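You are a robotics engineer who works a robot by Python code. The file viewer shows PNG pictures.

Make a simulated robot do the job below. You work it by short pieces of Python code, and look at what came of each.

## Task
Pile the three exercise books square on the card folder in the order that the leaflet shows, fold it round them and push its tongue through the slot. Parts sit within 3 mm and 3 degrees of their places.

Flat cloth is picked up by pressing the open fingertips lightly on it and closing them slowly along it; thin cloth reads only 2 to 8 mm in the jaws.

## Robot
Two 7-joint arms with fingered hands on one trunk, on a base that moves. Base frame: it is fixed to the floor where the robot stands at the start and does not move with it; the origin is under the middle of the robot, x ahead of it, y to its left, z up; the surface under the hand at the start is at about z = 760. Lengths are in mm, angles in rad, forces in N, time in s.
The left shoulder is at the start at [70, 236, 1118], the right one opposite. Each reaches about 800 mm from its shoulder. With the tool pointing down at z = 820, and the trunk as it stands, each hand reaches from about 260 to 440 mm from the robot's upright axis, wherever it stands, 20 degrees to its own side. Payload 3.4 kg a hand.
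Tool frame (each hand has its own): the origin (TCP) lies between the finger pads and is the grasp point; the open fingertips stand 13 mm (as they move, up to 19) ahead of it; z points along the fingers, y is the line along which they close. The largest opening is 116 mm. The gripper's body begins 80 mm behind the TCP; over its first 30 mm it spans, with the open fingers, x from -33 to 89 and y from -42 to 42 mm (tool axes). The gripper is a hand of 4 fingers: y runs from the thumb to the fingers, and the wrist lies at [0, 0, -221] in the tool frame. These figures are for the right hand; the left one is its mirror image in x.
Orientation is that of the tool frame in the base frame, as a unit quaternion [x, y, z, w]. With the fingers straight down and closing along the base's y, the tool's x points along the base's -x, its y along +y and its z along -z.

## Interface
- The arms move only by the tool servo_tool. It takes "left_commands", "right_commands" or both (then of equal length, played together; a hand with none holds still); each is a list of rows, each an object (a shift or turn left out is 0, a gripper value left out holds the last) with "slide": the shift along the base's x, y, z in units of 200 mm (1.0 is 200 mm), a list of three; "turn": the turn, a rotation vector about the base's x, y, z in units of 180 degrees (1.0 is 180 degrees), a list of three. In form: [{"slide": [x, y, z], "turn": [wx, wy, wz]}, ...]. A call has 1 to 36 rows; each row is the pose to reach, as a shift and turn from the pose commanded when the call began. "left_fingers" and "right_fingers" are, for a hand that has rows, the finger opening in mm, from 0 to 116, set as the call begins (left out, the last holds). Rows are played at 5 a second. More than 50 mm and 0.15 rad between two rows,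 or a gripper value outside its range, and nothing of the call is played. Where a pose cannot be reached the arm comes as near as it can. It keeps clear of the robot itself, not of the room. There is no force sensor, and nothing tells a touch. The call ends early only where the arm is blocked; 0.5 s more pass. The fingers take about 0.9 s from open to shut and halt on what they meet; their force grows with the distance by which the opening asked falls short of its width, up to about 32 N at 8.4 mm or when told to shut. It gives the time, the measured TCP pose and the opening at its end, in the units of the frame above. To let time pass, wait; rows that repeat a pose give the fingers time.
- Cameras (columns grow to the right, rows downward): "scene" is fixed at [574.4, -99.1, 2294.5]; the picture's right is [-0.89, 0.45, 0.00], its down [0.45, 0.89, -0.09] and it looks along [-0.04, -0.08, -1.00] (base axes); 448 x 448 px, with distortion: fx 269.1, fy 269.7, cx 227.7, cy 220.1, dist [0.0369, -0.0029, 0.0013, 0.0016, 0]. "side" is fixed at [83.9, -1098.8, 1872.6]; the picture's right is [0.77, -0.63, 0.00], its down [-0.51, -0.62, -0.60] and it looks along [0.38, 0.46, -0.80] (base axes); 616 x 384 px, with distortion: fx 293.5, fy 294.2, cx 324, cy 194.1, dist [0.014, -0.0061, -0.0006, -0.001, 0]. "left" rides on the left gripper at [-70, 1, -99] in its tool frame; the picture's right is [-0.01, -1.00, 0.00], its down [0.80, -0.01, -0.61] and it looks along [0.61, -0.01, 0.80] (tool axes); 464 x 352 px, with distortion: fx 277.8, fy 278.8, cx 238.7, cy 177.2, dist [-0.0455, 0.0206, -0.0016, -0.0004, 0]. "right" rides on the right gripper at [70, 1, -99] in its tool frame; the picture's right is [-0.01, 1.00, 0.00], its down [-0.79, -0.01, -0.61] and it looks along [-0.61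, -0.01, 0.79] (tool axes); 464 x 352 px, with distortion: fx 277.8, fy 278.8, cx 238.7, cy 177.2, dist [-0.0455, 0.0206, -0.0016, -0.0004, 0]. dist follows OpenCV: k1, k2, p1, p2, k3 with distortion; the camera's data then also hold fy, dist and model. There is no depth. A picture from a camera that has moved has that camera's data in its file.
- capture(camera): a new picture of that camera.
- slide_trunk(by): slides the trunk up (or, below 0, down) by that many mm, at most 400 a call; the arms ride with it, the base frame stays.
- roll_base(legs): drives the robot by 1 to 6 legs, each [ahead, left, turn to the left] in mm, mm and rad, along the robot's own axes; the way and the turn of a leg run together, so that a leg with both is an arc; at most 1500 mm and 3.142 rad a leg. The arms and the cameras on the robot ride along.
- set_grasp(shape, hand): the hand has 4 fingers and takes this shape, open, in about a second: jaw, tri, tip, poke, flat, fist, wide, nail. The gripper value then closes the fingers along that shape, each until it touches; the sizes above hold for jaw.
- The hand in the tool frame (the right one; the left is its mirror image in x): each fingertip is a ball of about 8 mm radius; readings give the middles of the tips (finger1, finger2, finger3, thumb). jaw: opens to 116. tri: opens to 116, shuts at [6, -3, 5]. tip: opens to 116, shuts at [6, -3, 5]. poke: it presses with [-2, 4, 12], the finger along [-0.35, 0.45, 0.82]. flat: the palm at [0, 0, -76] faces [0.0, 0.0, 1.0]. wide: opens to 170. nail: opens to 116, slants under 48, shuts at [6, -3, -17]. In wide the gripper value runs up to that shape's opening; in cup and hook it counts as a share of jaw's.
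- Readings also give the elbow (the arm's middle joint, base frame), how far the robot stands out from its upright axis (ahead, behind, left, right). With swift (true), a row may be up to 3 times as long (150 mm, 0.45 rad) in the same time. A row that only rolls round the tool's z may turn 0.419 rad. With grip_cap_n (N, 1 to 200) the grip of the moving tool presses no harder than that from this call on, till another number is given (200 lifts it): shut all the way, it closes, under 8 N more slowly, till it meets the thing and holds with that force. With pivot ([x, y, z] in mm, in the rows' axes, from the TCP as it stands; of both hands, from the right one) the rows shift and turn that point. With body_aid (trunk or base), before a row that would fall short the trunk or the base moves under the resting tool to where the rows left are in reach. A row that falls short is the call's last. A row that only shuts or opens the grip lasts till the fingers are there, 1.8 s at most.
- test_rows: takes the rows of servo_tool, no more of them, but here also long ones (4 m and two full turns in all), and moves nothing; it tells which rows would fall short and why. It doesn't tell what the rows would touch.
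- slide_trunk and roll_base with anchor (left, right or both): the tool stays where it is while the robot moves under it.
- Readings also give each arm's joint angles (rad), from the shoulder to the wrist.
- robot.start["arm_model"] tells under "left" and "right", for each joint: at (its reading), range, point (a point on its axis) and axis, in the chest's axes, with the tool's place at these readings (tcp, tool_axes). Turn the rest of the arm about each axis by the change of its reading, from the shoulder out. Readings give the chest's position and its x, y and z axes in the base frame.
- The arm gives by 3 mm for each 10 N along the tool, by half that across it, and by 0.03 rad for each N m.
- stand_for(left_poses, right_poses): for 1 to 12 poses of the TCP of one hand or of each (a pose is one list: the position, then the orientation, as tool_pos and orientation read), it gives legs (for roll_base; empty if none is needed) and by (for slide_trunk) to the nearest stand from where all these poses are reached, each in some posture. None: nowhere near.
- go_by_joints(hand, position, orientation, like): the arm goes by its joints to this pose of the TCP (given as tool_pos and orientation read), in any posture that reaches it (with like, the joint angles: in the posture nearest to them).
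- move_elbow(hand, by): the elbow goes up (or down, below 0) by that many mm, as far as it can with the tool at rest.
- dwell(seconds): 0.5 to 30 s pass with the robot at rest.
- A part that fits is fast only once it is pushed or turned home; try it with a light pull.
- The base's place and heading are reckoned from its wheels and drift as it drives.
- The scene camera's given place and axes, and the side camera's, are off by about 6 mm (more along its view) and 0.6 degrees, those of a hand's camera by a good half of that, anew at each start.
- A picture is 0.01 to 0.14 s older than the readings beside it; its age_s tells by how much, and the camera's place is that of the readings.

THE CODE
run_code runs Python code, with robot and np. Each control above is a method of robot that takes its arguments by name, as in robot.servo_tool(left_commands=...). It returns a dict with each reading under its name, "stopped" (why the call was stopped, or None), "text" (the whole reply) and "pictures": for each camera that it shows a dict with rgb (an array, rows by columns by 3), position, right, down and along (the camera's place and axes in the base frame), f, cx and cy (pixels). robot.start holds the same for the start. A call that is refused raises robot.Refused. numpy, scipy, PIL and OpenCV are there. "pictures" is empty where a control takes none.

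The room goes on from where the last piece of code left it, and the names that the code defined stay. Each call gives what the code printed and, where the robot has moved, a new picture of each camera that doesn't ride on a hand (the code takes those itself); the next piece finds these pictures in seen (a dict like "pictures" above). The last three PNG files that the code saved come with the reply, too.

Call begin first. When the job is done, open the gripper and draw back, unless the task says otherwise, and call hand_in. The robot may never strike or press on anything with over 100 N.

Request:
begin()

```text
The code runs in /workdir/runs/start0.
time: 0.0
left_tool_pos: [471.8, -57.4, 1045.5]
left_orientation: [0.0, 1.0, 0.001, -0.001]
left_gripper_width: 115.8
left_shape: jaw
left_fingertips: [[-19.6, 66.2, 5.2], [19.0, 66.2, 4.6], [18.8, -65.8, 5.1], [-18.2, -66.0, 5.5]]
left_joint angles: [1.751, -0.019, -1.311, 1.148, -1.508, 1.876, -0.37]
left_elbow: [339.6, 205.3, 1176.6]
right_tool_pos: [388.8, -412.1, 982.5]
right_orientation: [-0.001, 1.0, 0.0, -0.001]
right_gripper_width: 115.8
right_shape: jaw
right_fingertips: [[20.1, 65.7, 5.1], [-19.1, 65.7, 5.4], [-18.3, -66.2, 5.0], [19.2, -66.6, 5.3]]
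right_joint angles: [0.539, 1.422, -0.188, 1.958, 1.583, -1.946, -1.129]
right_elbow: [117.4, -507.1, 1092.0]
trunk travel left (down, up): [-625.0, 315.0]
robot x, y, heading: [1.0, -0.0, -0.001]
stands out: [567.0, 263.0, 291.0, 574.0]
chest position: [3.5, -3.3, 1119.0]
chest axes: [[1.0, 0.0, -0.0026], [0.0, 1.0, 0.0018], [0.0026, -0.0018, 1.0]]
at 0 s; pictures: scene, side
```

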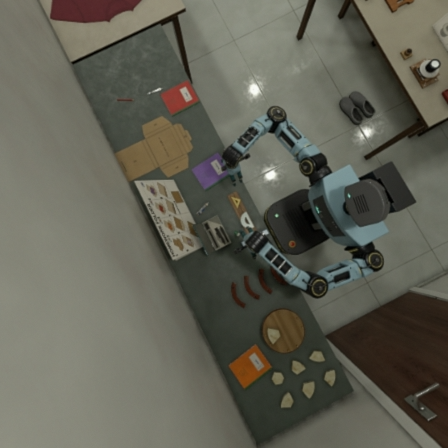

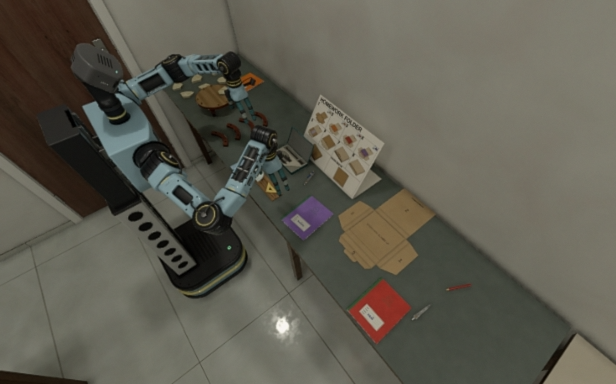

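```python
import numpy as np, cv2, json
from PIL import Image
print(robot.start.keys())
print(robot.start['arm_model'])
def save(img,name,scale=1,crop=None):
    if crop is not None:
        x0,y0,x1,y1=crop
        img=img[y0:y1,x0:x1]
    if scale!=1:
        img=cv2.resize(img,None,fx=scale,fy=scale,interpolation=cv2.INTER_CUBIC)
    Image.fromarray(img).save(name)
P=robot.start['pictures']
for k,v in P.items():
    print(k,{a:b for a,b in v.items() if a!='rgb'})
save(P['scene']['rgb'],'a.png',4,(90,60,350,420))
save(P['side']['rgb'],'b.png',4,(240,80,500,360))
r=robot.capture(camera='right')
print(r.keys())
save(r['pictures']['right']['rgb'],'c.png',2)
```

```text
dict_keys(['stopped', 'text', 'time', 'left_tool_pos', 'left_orientation', 'left_gripper_width', 'left_shape', 'left_fingertips', 'left_joint angles', 'left_elbow', 'right_tool_pos', 'right_orientation', 'right_gripper_width', 'right_shape', 'right_fingertips', 'right_joint angles', 'right_elbow', 'trunk travel left (down, up)', 'robot x, y, heading', 'stands out', 'chest position', 'chest axes', 'pictures', 'arm_model'])
{'left': {'at': [1.75144, -0.01833, -1.31074, 1.14843, -1.50762, 1.87605, -0.36984], 'range': [[-1.15192, 2.96706], [-0.40143, 2.56563], [-2.56563, 2.56563], [0.03491, 2.51327], [-2.86234, 2.86234], [-2.00713, 2.00713], [-3.00197, 3.00197]], 'point': [[67.1, 171.2, 0.0], [67.1, 238.1, -0.2], [147.8, 236.6, 14.8], [334.2, 205.5, 56.9], [394.1, 130.1, 88.2], [465.1, -53.3, 150.9], [465.4, -53.4, 95.9]], 'axis': [[0.0, -1.0, 0.0018], [-0.1822, 0.0018, 0.9833], [-0.9831, 0.0181, -0.1822], [0.1714, -0.2588, -0.9506], [-0.3443, 0.8883, -0.3039], [0.9321, 0.3622, 0.0029], [-0.004, 0.0023, 1.0]], 'slides': [False, False, False, False, False, False, False], 'tcp': [466.0, -53.8, -70.5], 'tool_axes':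 [[-1.0, -0.0009, -0.004], [-0.0008, 1.0, -0.0023], [0.004, -0.0023, -1.0]]}, 'right': {'at': [0.53861, 1.42314, -0.18867, 1.95756, 1.58301, -1.94587, -1.12958], 'range': [[-1.15192, 2.96706], [-0.40143, 2.56563], [-2.56563, 2.56563], [0.03491, 2.51327], [-2.86234, 2.86234], [-2.00713, 2.00713], [-3.00197, 3.00197]], 'point': [[67.1, -167.2, 0.6], [67.1, -234.1, 0.7], [73.4, -315.3, -9.5], [114.7, -503.9, -23.4], [208.4, -491.0, 12.8], [381.7, -408.6, 88.8], [381.9, -408.8, 33.8]], 'axis': [[0.0, -1.0, 0.0018], [-0.8571, -0.0009, -0.5151], [0.0758, -0.9893, -0.1243], [-0.3398, -0.1428, 0.9296], [0.8396, 0.3993, 0.3682], [0.4279, -0.9038, 0.0044], [0.0037, -0.003, -1.0]], 'slides': [False, False, False, False, False, False, False], 'tcp': [382.5, -409.3, -132.6], 'tool_axes': [[-1.0, -0.0009, -0.0037], [-0.0009, 1.0, -0.0031], [0.0037, -0.003, -1.0]]}}
scene {'position': array([ 574.4,  -99.1, 2294.5]), 'right': array([-0.8939,  0.4482,  0.    ]), 'down': array([ 0.4465,  0.8906, -0.0861]), 'along': array([-0.0386, -0.0769, -0.9963]), 'f': 269.1, 'cx': 227.7, 'cy': 220.1, 'fy': 269.7, 'dist': array([ 0.0369, -0.0029,  0.0013,  0.0016,  0.    ]), 'model': 'radial', 'age_s': 0.077}
right {'position': array([ 318.3, -412.3, 1081.9]), 'right': array([0.0079, 1.    , 0.0019]), 'down': array([ 0.7957, -0.0075,  0.6057]), 'along': array([ 0.6057, -0.0033, -0.7957]), 'f': 277.8, 'cx': 238.7, 'cy': 177.2, 'fy': 278.8, 'dist': array([-0.0455,  0.0206, -0.0016, -0.0004,  0.    ]), 'model': 'radial', 'age_s': 0.069}
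left {'position': array([ 542.3,  -57.5, 1144.9]), 'right': array([ 8.9e-03, -1.0e+00, -8.0e-04]), 'down': array([-0.7943, -0.0075,  0.6075]), 'along': array([-0.6075, -0.0048, -0.7943]), 'f': 277.8, 'cx': 238.7, 'cy': 177.2, 'fy': 278.8, 'dist': array([-0.0455,  0.0206, -0.0016, -0.0004,  0.    ]), 'model': 'radial', 'age_s': 0.061}
side {'position': array([   83.9, -1098.8,  1872.6]), 'right': array([ 0.7745, -0.6326,  0.    ]), 'down': array([-0.5079, -0.6218, -0.5962]), 'along': array([ 0.3771,  0.4617, -0.8029]), 'f': 293.5, 'cx': 324.0, 'cy': 194.1, 'fy': 294.2, 'dist': array([ 0.014 , -0.0061, -0.0006, -0.001 ,  0.    ]), 'model': 'radial', 'age_s': 0.083}
dict_keys(['stopped', 'text', 'taken', 'pictures'])
at 0 s; pictures: a.png, b.png, c.png
```

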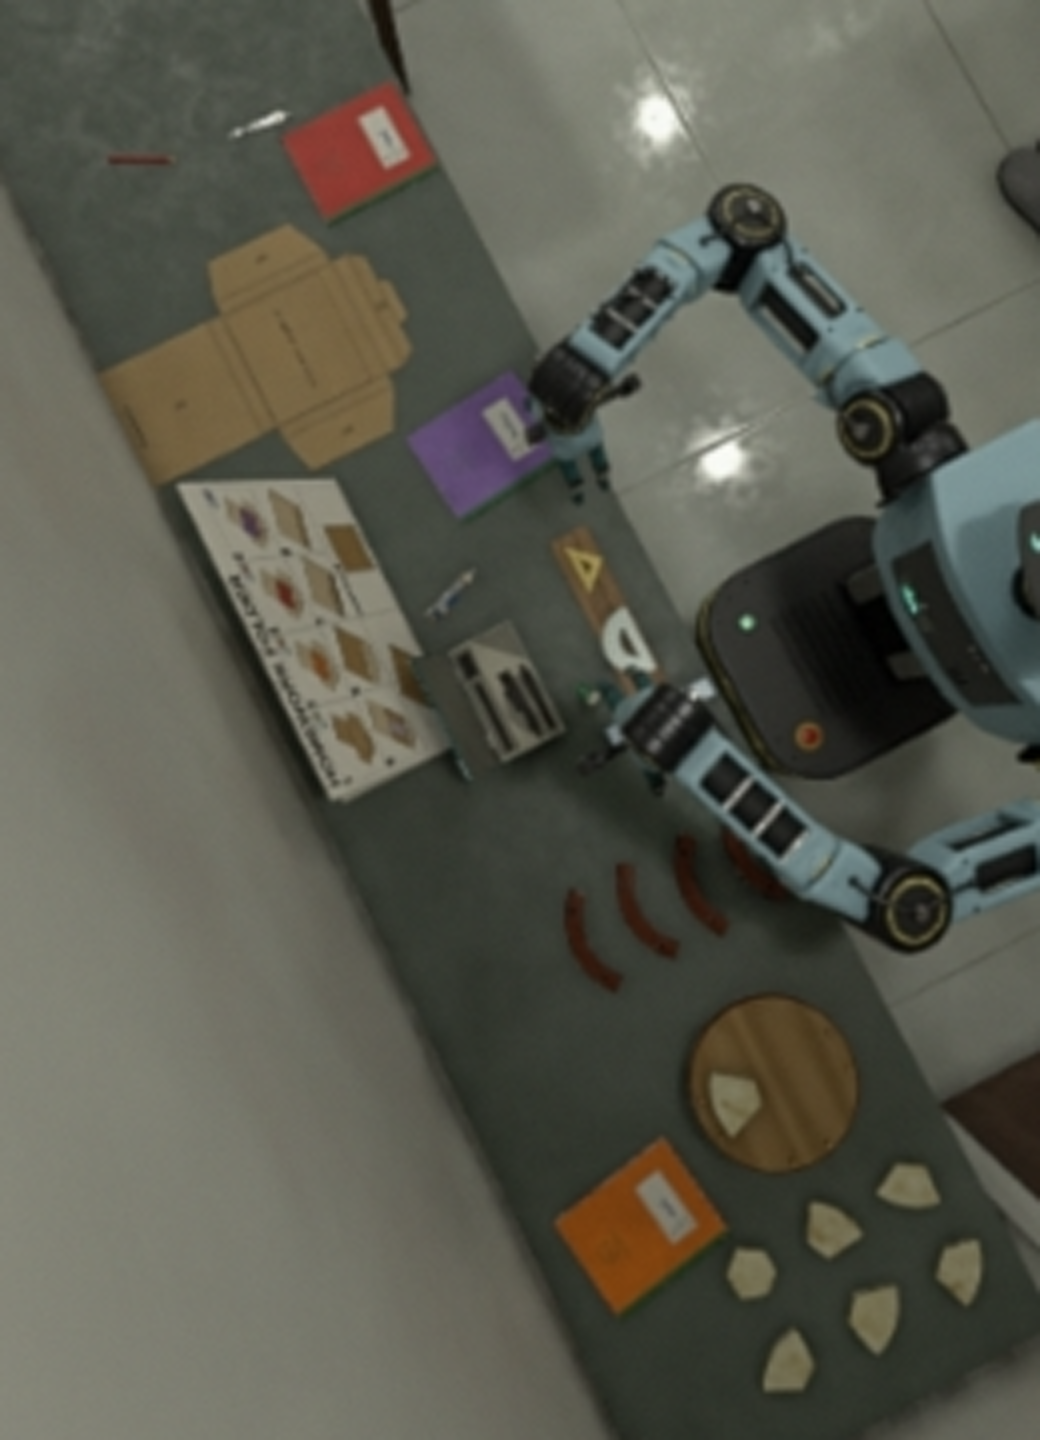

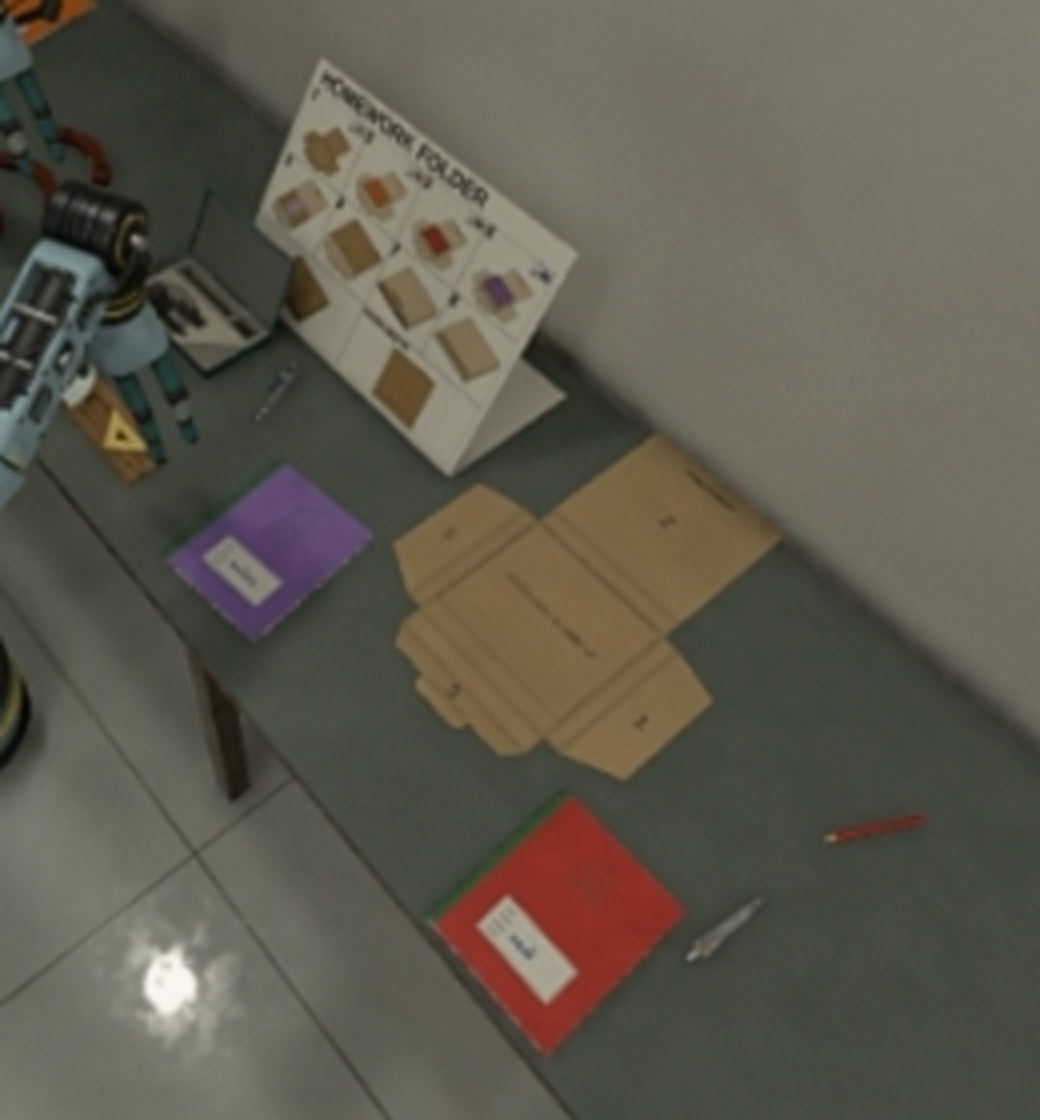

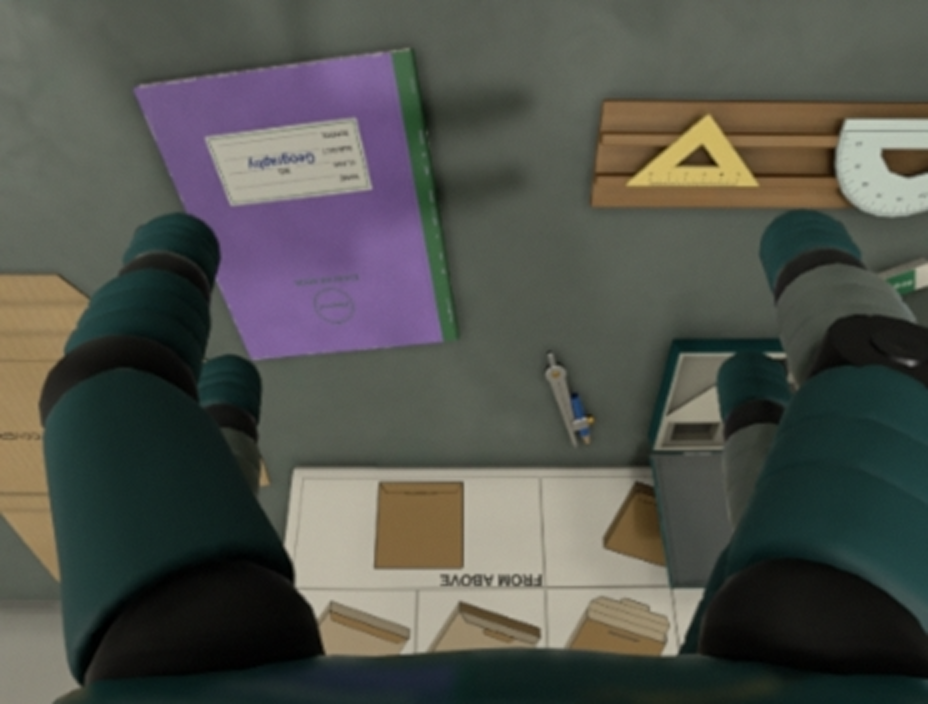

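```python
from scipy.spatial.transform import Rotation as Rot
def K(c): return np.array([[c['f'],0,c['cx']],[0,c['fy'],c['cy']],[0,0,1.]])
def camR(c):
    R=np.array([c['right'],c['down'],c['along']],float).T
    u,s,vt=np.linalg.svd(R); return u@vt
def ray(c,uv):
    uv=np.array(uv,float).reshape(-1,1,2)
    n=cv2.undistortPointsIter(uv,K(c),np.array(c['dist'],float),None,None,(3,40,1e-9)).reshape(-1,2)
    d=np.c_[n,np.ones(len(n))]@camR(c).T
    return d/np.linalg.norm(d,axis=1)[:,None]
def onz(c,uv,z=760):
    d=ray(c,uv); p=np.array(c['position'],float)
    return p+d*((z-p[2])/d[:,2])[:,None]
def proj(c,X):
    X=np.array(X,float).reshape(-1,3)
    Y=(X-np.array(c['position']))@camR(c)
    return cv2.projectPoints(Y,np.zeros(3),np.zeros(3),K(c),np.array(c['dist'],float))[0].reshape(-1,2)
def tri(obs):
    A=np.zeros((3,3));b=np.zeros(3)
    for c,uv in obs:
        d=ray(c,uv)[0];M=np.eye(3)-np.outer(d,d);A+=M;b+=M@np.array(c['position'])
    X=np.linalg.solve(A,b)
    return X,[np.round(proj(c,X)[0]-np.array(uv),1) for c,uv in obs]
def ortho(c,x0,x1,y0,y1,z=760,s=1.0):
    # picture: up = +x, left = +y
    xs=np.arange(x1,x0,-1/s); ys=np.arange(y1,y0,-1/s)
    X,Y=np.meshgrid(xs,ys,indexing='ij')
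    pts=np.c_[X.ravel(),Y.ravel(),np.full(X.size,z)]
    uv=proj(c,pts).reshape(X.shape+(2,)).astype(np.float32)
    dep=((pts-np.array(c['position']))@camR(c))
    bad=(dep[:,2]<1)|(np.hypot(dep[:,0],dep[:,1])>1.6*dep[:,2])
    uv[bad.reshape(X.shape)]=-100
    return cv2.remap(c['rgb'],uv[...,0],uv[...,1],cv2.INTER_CUBIC)
def grid(img,x0,x1,y0,y1,s,step=50,alpha=0.35):
    o=img.copy()
    for x in np.arange(np.ceil(x0/step)*step,x1,step):
        r=int(round((x1-x)*s)); cv2.line(o,(0,r),(o.shape[1],r),(255,255,0),1)
    for y in np.arange(np.ceil(y0/step)*step,y1,step):
        q=int(round((y1-y)*s)); cv2.line(o,(q,0),(q,o.shape[0]),(255,255,0),1)
    o=cv2.addWeighted(o,alpha,img,1-alpha,0)
    for x in np.arange(np.ceil(x0/step)*step,x1,step):
        r=int(round((x1-x)*s)); cv2.putText(o,str(int(x)),(2,r-2),0,0.4,(255,255,0),1)
    for y in np.arange(np.ceil(y0/step)*step,y1,step):
        q=int(round((y1-y)*s)); cv2.putText(o,str(int(y)),(q+2,12),0,0.4,(255,255,0),1)
    return o
def osave(c,name,x0,x1,y0,y1,z=760,s=1.0,step=50,alpha=0.35):
    save(grid(ortho(c,x0,x1,y0,y1,z,s),x0,x1,y0,y1,s,step,alpha),name)
np.set_printoptions(precision=2,suppress=True,linewidth=150)
osave(P['scene'],'a.png',200,1100,-1400,1100,760,0.7,100)
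osave(P['side'],'b.png',200,1100,-1400,-100,760,1.1,100)
```

```text
at 0 s; pictures: a.png, b.png
```

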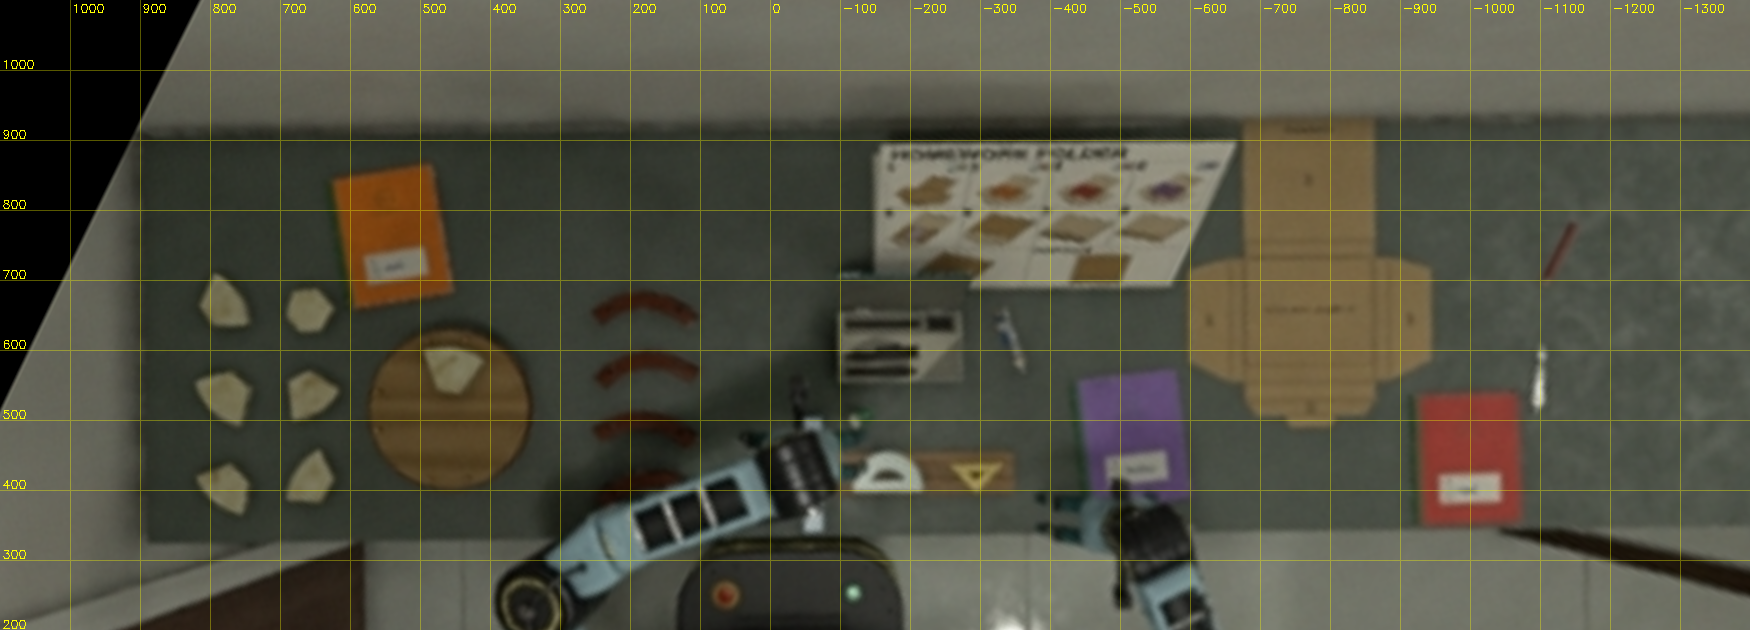

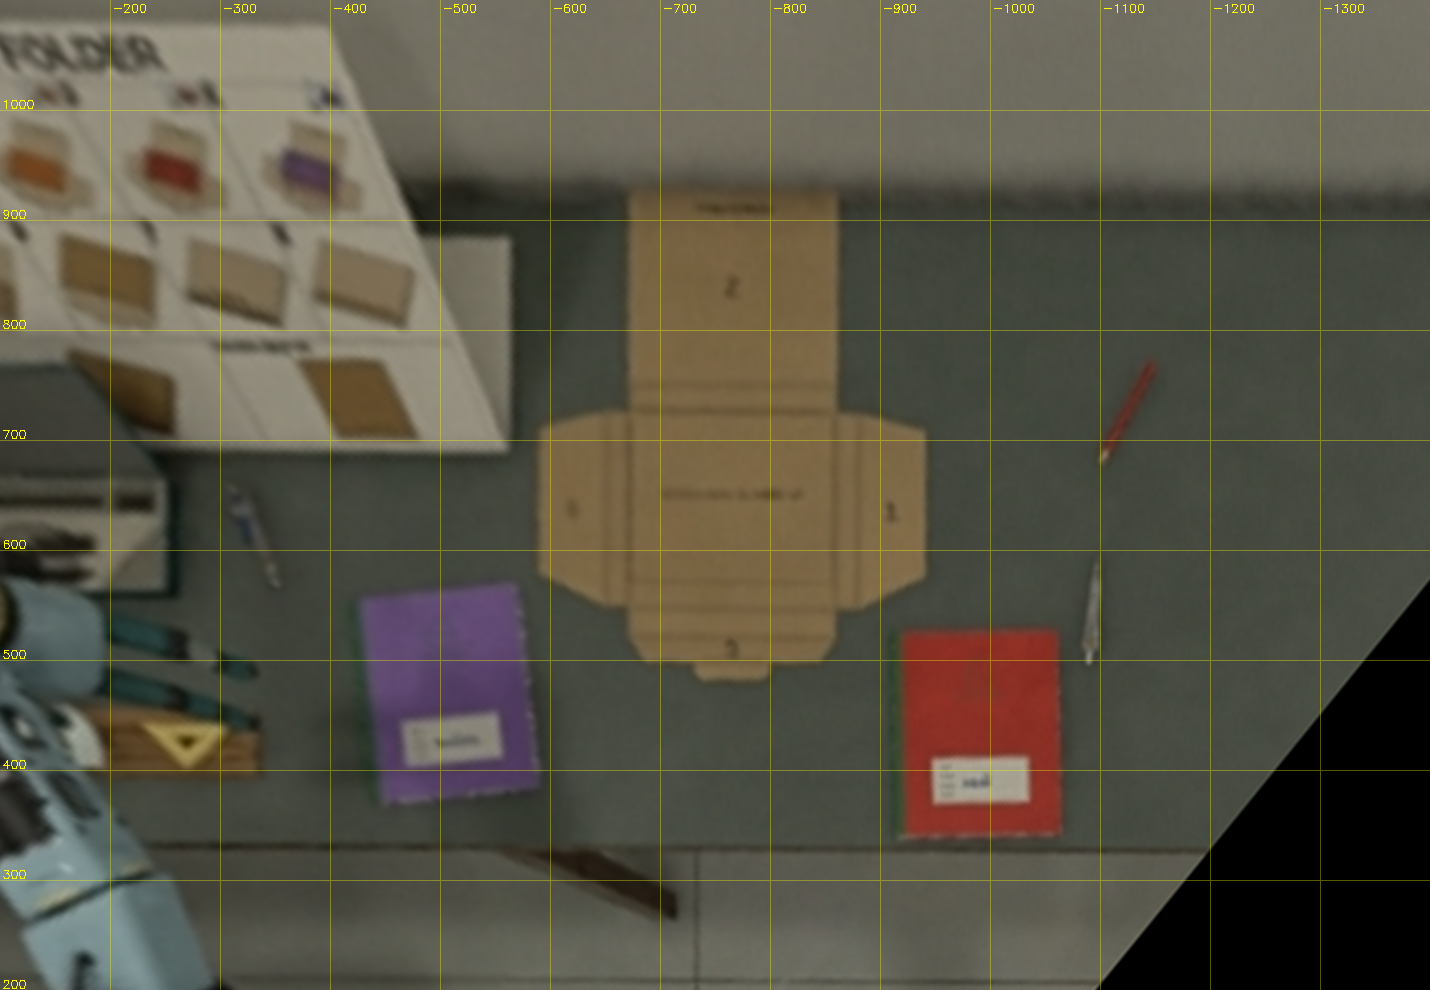

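```python
S=dict(robot.start)
CMD={}
def upd(r):
    for k,v in r.items():
        if k not in('pictures',): S[k]=v
    if r.get('stopped'): print('STOPPED',r['stopped'])
    return r
def pose(h): return np.array(S[h+'_tool_pos'],float),Rot.from_quat(S[h+'_orientation'])
def sync(h=None):
    for k in ([h] if h else ['left','right']): CMD[k]=pose(k)
sync()
def st(h=None):
    for k in ([h] if h else ['left','right']):
        p,R=pose(k)
        print(k,p,'x',R.as_matrix()[:,0],'y',R.as_matrix()[:,1],'z',R.as_matrix()[:,2],'w',S[k+'_gripper_width'],'q',np.array(S[k+'_joint angles']),'el',np.array(S[k+'_elbow']))
    print('t',S['time'],'base',S['robot x, y, heading'],'chest',S['chest position'],'out',S['stands out'])
RD=Rot.from_quat([0,1,0,0])
def RR(yaw=0,pitch=0,roll=0):
    # tool down; pitch>0 tips the fingers towards +x, roll>0 towards +y; then yaw about z (deg)
    return Rot.from_euler('z',yaw,degrees=True)*Rot.from_euler('y',-pitch,degrees=True)*Rot.from_euler('x',roll,degrees=True)*RD
def interp(p0,R0,wps,step=40,ang=0.13):
    out=[]
    for p1,R1 in wps:
        p1=np.array(p1,float)
        rv=(R1*R0.inv()).as_rotvec()
        n=int(max(1,np.ceil(np.linalg.norm(p1-p0)/step),np.ceil(np.linalg.norm(rv)/ang)))
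        for i in range(1,n+1):
            out.append((p0+(p1-p0)*i/n,Rot.from_rotvec(rv*i/n)*R0))
        p0,R0=p1,R1
    return out
def rows(h,seq):
    p0,R0=CMD[h]
    return [{'slide':[float(a) for a in (p-p0)/200],'turn':[float(a) for a in (R*R0.inv()).as_rotvec()/np.pi]} for p,R in seq]
def play(seqs,fingers=None,verbose=False,**kw):
    n=max(len(s) for s in seqs.values())
    seqs={h:s+[s[-1]]*(n-len(s)) for h,s in seqs.items()}
    for i in range(0,n,36):
        a={}
        for h,s in seqs.items():
            a[h+'_commands']=rows(h,s[i:i+36])
            if fingers and fingers.get(h) is not None: a[h+'_fingers']=float(fingers[h])
        r=upd(robot.servo_tool(**a,**kw))
        if verbose: print(r['text'])
        bad=False
        for h,s in seqs.items():
            CMD[h]=s[i:i+36][-1]
            p,R=pose(h)
            e=p-CMD[h][0]; ea=np.degrees((R*CMD[h][1].inv()).magnitude())
            if np.linalg.norm(e)>8 or ea>4 or r.get('stopped'):
                print('!! off',h,e,round(ea,1)); bad=True
        if bad:
            print(r['text'][:600])
            if r.get('stopped') or 'short' in r['text']:
                for h in seqs: sync(h)
            return r
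    return r
def mv(h,p=None,R=None,f=None,step=40,ang=0.13,hold=0,**kw):
    p0,R0=CMD[h]
    seq=interp(p0,R0,[(p0 if p is None else p,R0 if R is None else R)],step,ang)
    return play({h:seq+[seq[-1]]*hold},{h:f},**kw)
def path(h,wps,f=None,step=40,ang=0.13,hold=0,**kw):
    seq=interp(*CMD[h],wps,step,ang)
    return play({h:seq+[seq[-1]]*hold},{h:f},**kw)
def test(h,wps):
    r=robot.test_rows(**{h+'_commands':rows(h,[(np.array(p,float),R) for p,R in wps])})
    print(r['text']); return r
def cap(c):
    return robot.capture(camera=c)['pictures'][c]
def PQ(p,R): return [float(a) for a in p]+[float(a) for a in R.as_quat()]
test('right',[([520,-380,1020],RR(0,35))])
test('right',[([560,-380,960],RR(0,25))])
```

```text
every row is in reach
right fingertips at the last pose, as now bent (base frame): [[505.0, -314.0, 1005.0], [536.0, -314.0, 1027.0], [536.0, -446.0, 1027.0], [505.0, -446.0, 1005.0]]
every row is in reach
right fingertips at the last pose, as now bent (base frame): [[542.0, -314.0, 948.0], [577.0, -314.0, 964.0], [577.0, -446.0, 964.0], [542.0, -446.0, 948.0]]
at 0 s; pictures: scene, side
```

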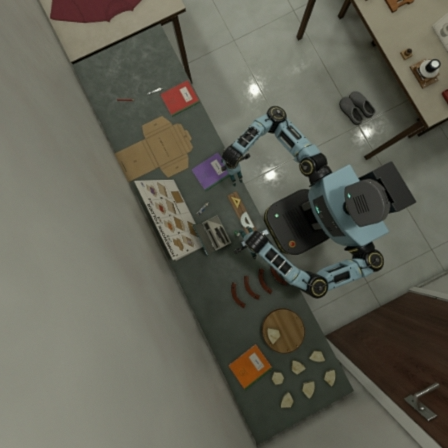

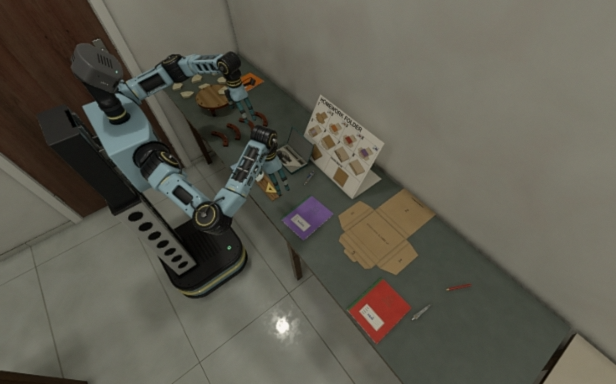

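```python
r=upd(robot.set_grasp(shape='wide',hand='right'))
mv('right',[540,-370,1000],RR(0,40))
st()
c=cap('right'); L1=c
save(c['rgb'][::-1,::-1],'a.png',3)
```

```text
left [ 472.   -57.7 1045.3] x [-1. -0.  0.] y [0. 1. 0.] z [-0.  0. -1.] w 115.8 q [ 1.75 -0.02 -1.31  1.15 -1.51  1.87 -0.37] el [ 336.8  205.  1178.1]
right [ 538.  -372.2  999.1] x [-0.77 -0.   -0.64] y [ 0.  1. -0.] z [ 0.64 -0.   -0.77] w 170.0 q [ 0.54  1.28 -0.25  2.03  1.11 -1.35 -1.04] el [ 137.  -497.8 1059.9]
t 2.9 base [1.0, -0.0, -0.001] chest [2.4, -2.6, 1119.8] out [567.0, 263.0, 291.0, 570.0]
at 3 s; pictures: scene, side, a.png
```

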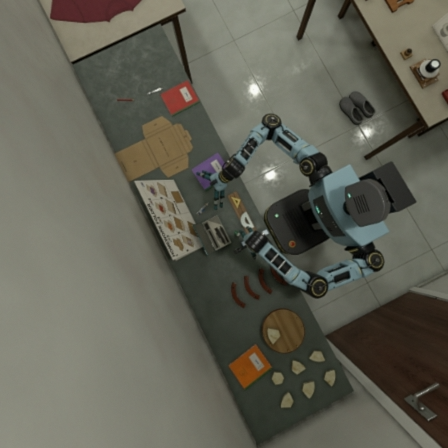

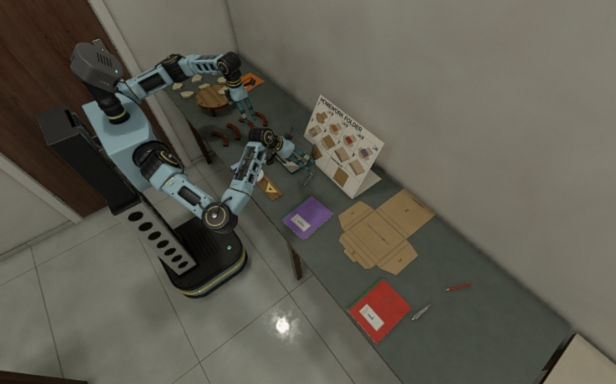

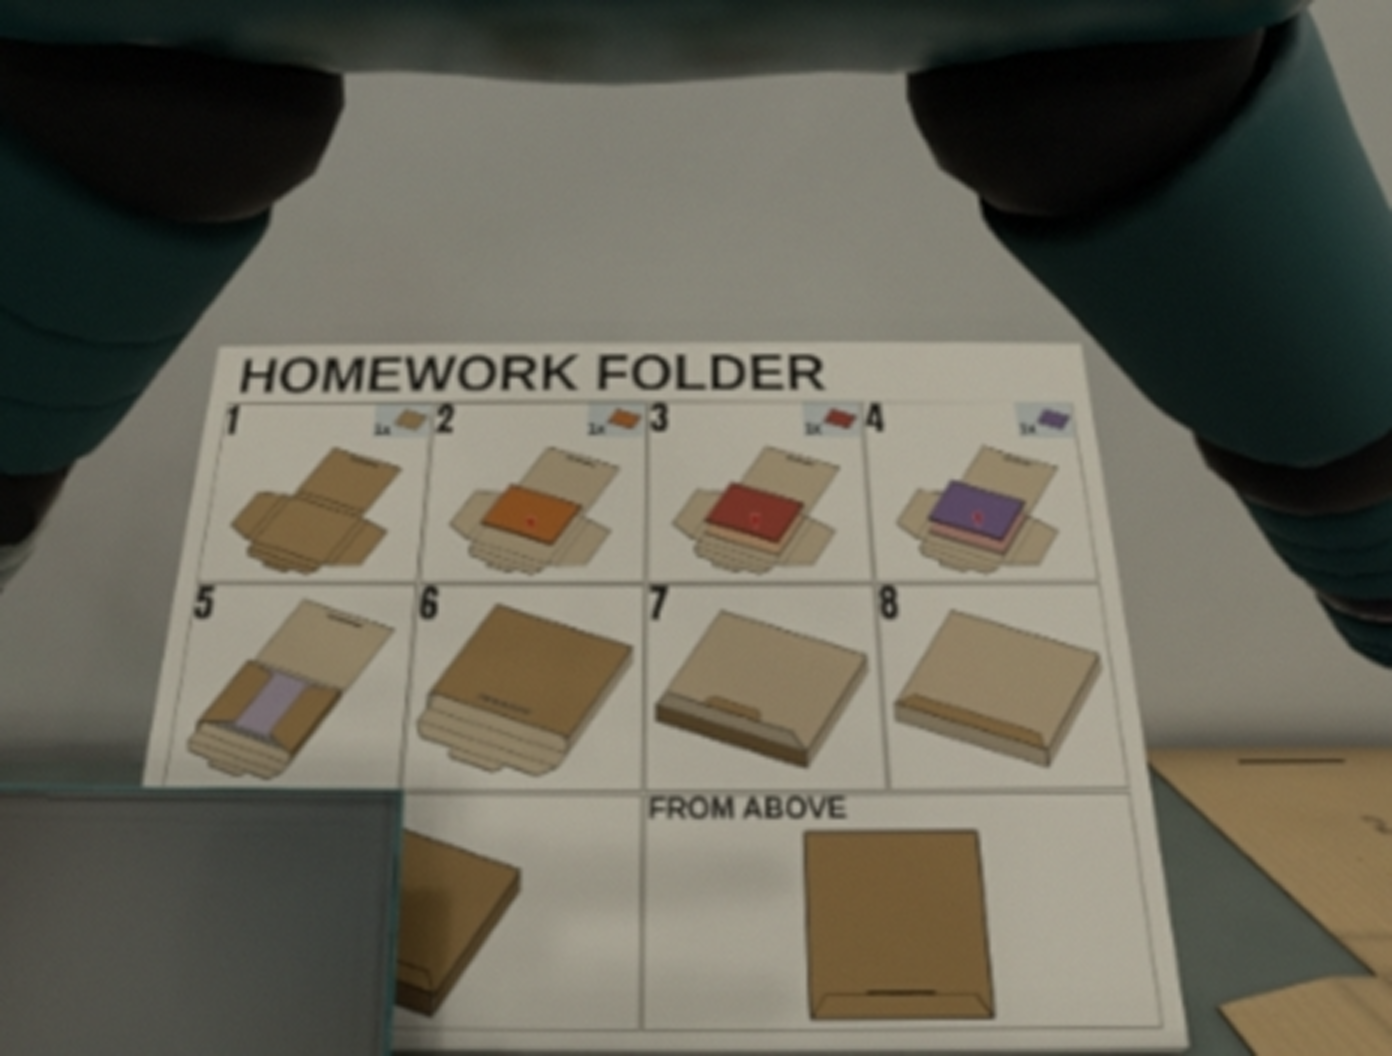

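```python
def unflip(u,v,s=3): return (463-((u+0.5)/s-0.5),351-((v+0.5)/s-0.5))
X,e=tri([(L1,unflip(1081,344)),(P['side'],(240+578/4,80+251/4)),(P['scene'],(90+178/4,60+484/4))]);print(X,e)
X,e=tri([(L1,unflip(220,346)),(P['side'],(240+322/4,80+58/4)),(P['scene'],(90+332/4,60+798/4))]);print(X,e)
X,e=tri([(L1,unflip(1187,1046)),(P['side'],(240+452/4,80+475/4)),(P['scene'],(90+335/4,60+479/4))]);print(X,e)
test('right',[([680,-440,950],RR(0,30))])
```

```text
[ 837.22 -569.95 1026.41] [array([6.2, 0.7]), array([0. , 0.9]), array([-0.2, -1.3])]
[ 838.32 -148.98 1028.01] [array([2.9, 1.2]), array([-0. ,  0.6]), array([-0.8, -0.1])]
[ 687.84 -569.33  763.97] [array([5.7, 4. ]), array([-0.4,  0.7]), array([-0.1, -0.6])]
every row is in reach
right fingertips at the last pose, as now bent (base frame): [[654.0, -346.0, 952.0], [687.0, -346.0, 971.0], [687.0, -534.0, 971.0], [654.0, -535.0, 953.0]]
at 3 s; pictures: scene, side
```

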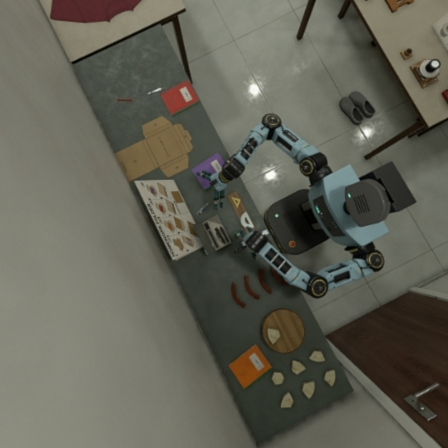

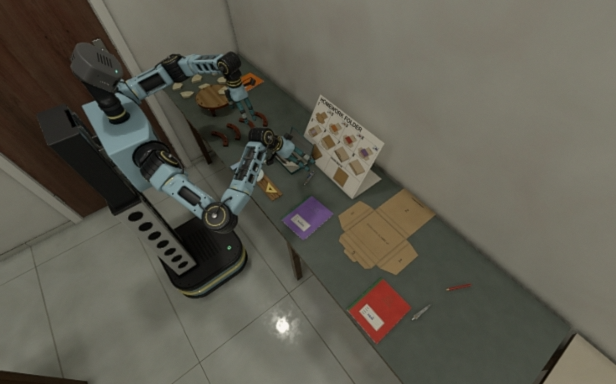

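```python
mv('right',[705,-455,945],RR(0,25))
st('right')
c=cap('right'); L2=c
save(c['rgb'][::-1,::-1],'a.png',3)
mv('right',[705,-275,965],RR(0,22))
st('right')
c=cap('right'); L3=c
save(c['rgb'][::-1,::-1],'b.png',3)
```

```text
right [ 702.6 -454.4  946.3] x [-0.9   0.   -0.43] y [0. 1. 0.] z [ 0.43  0.   -0.9 ] w 170.0 q [ 1.45  0.52 -0.65  0.4   0.84 -1.33 -1.84] el [ 315.3 -357.4 1114.3]
t 4.5 base [1.0, -0.0, -0.001] chest [3.4, -1.0, 1119.6] out [726.0, 263.0, 292.0, 561.0]
right [ 699.6 -276.9  965.6] x [-0.92  0.   -0.38] y [-0.  1.  0.] z [ 0.38  0.   -0.92] w 170.0 q [ 1.31  0.39 -0.7   0.89  0.76 -1.57 -1.35] el [ 328.4 -321.9 1075.3]
t 6.1 base [1.0, -0.0, -0.001] chest [3.6, -0.5, 1119.6] out [725.0, 263.0, 292.0, 395.0]
at 6 s; pictures: scene, side, a.png, b.png
```

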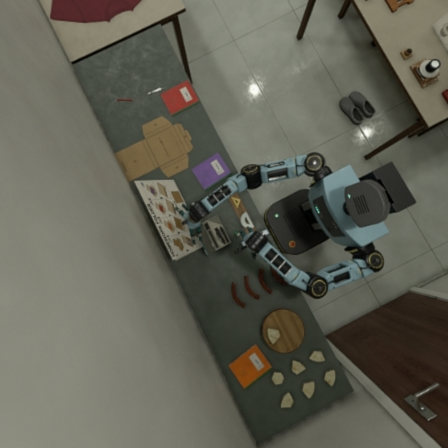

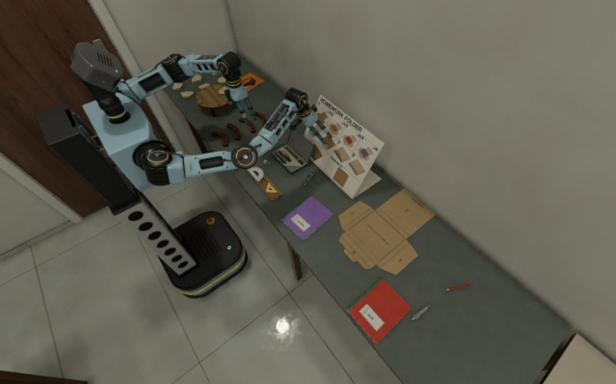

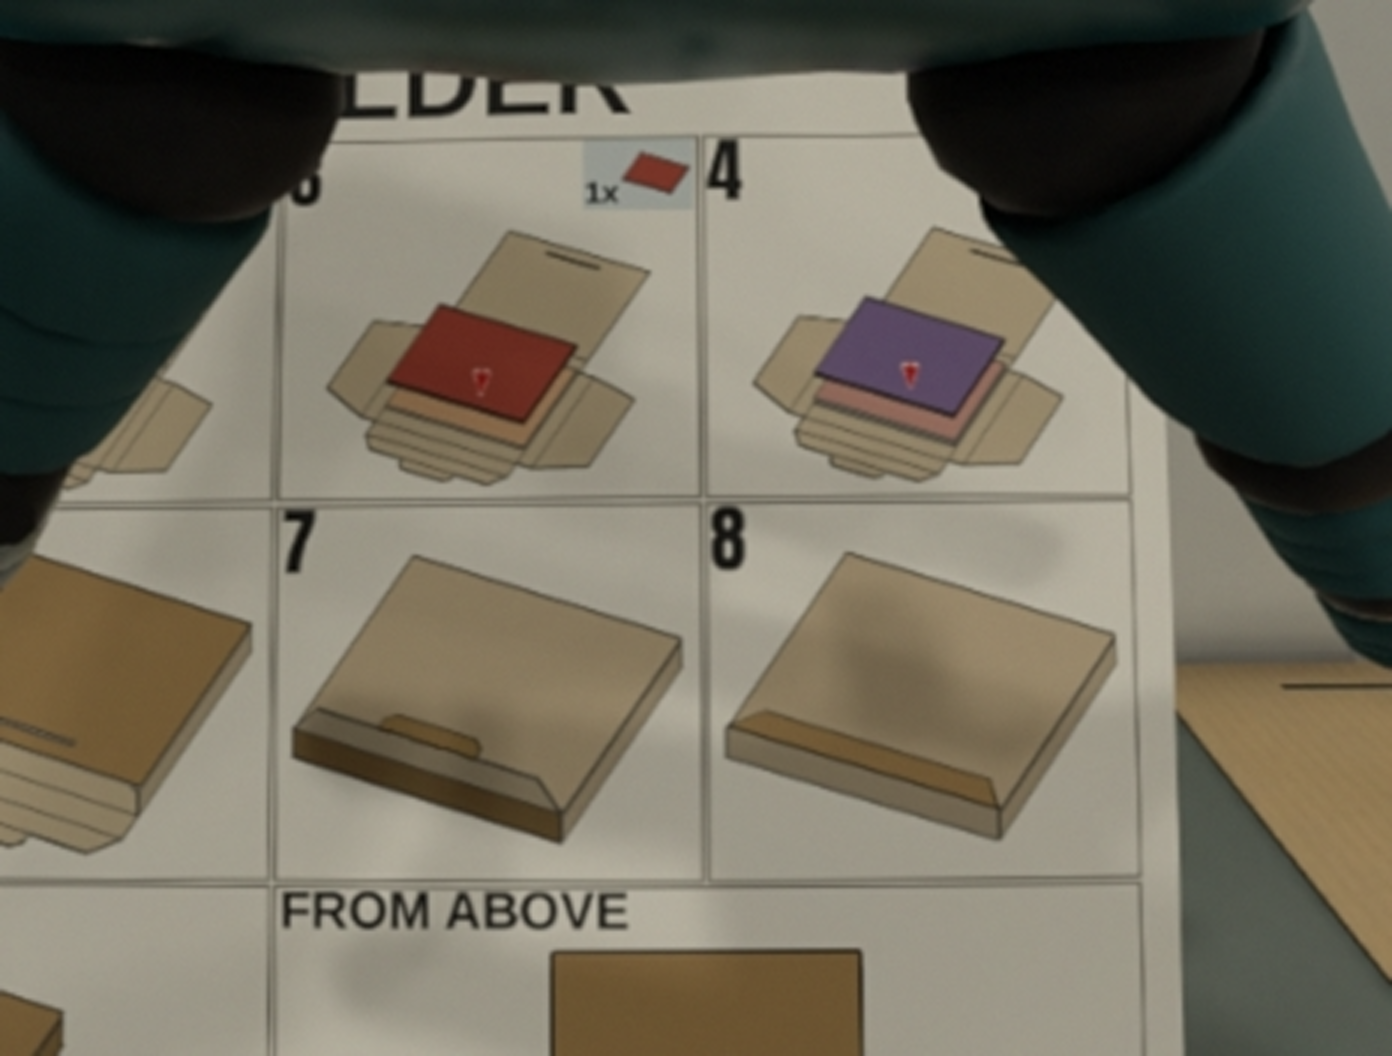

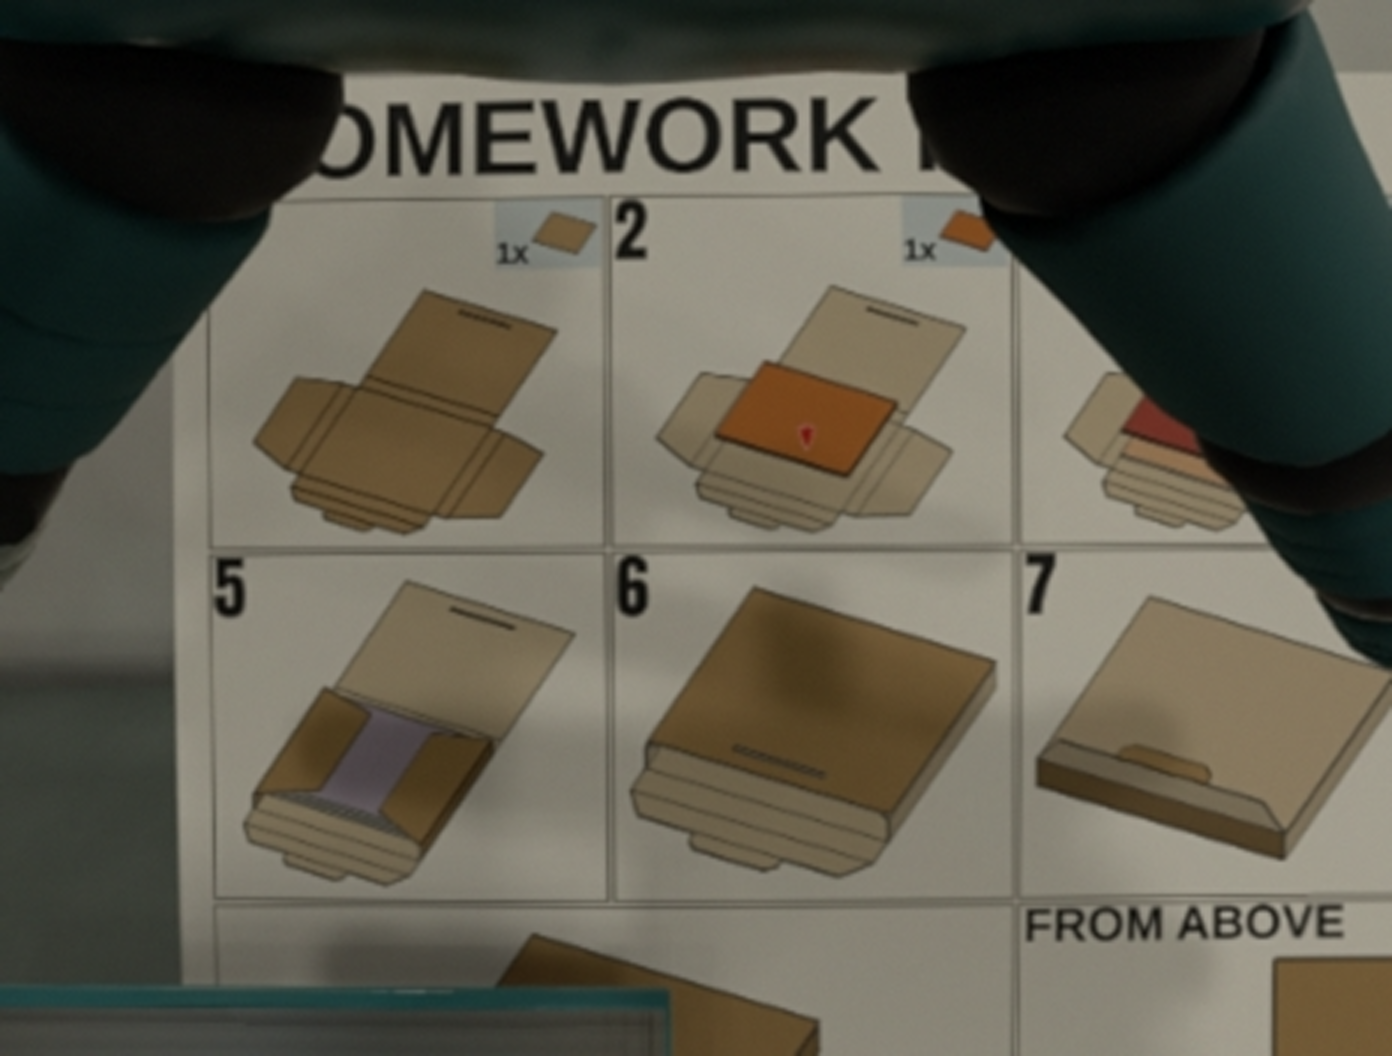

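```python
mv('right',[520,-330,1000],RR(0,10))
mv('right',[430,-480,930],RR(0,-15))
st('right')
c=cap('right'); V1=c
save(c['rgb'][::-1,::-1],'a.png',3)
c=cap('left'); 
save(c['rgb'],'b.png',2)
```

```text
right [ 424.9 -480.2  928.5] x [-0.97  0.    0.25] y [ 0.  1. -0.] z [-0.25 -0.   -0.97] w 170.0 q [ 1.16  1.24 -0.96  1.43  1.44 -2.01 -1.43] el [ 178.4 -487.7 1089.5]
t 9.6 base [1.0, -0.0, -0.001] chest [3.4, -1.4, 1121.2] out [567.0, 263.0, 292.0, 586.0]
at 10 s; pictures: scene, side, a.png, b.png
```

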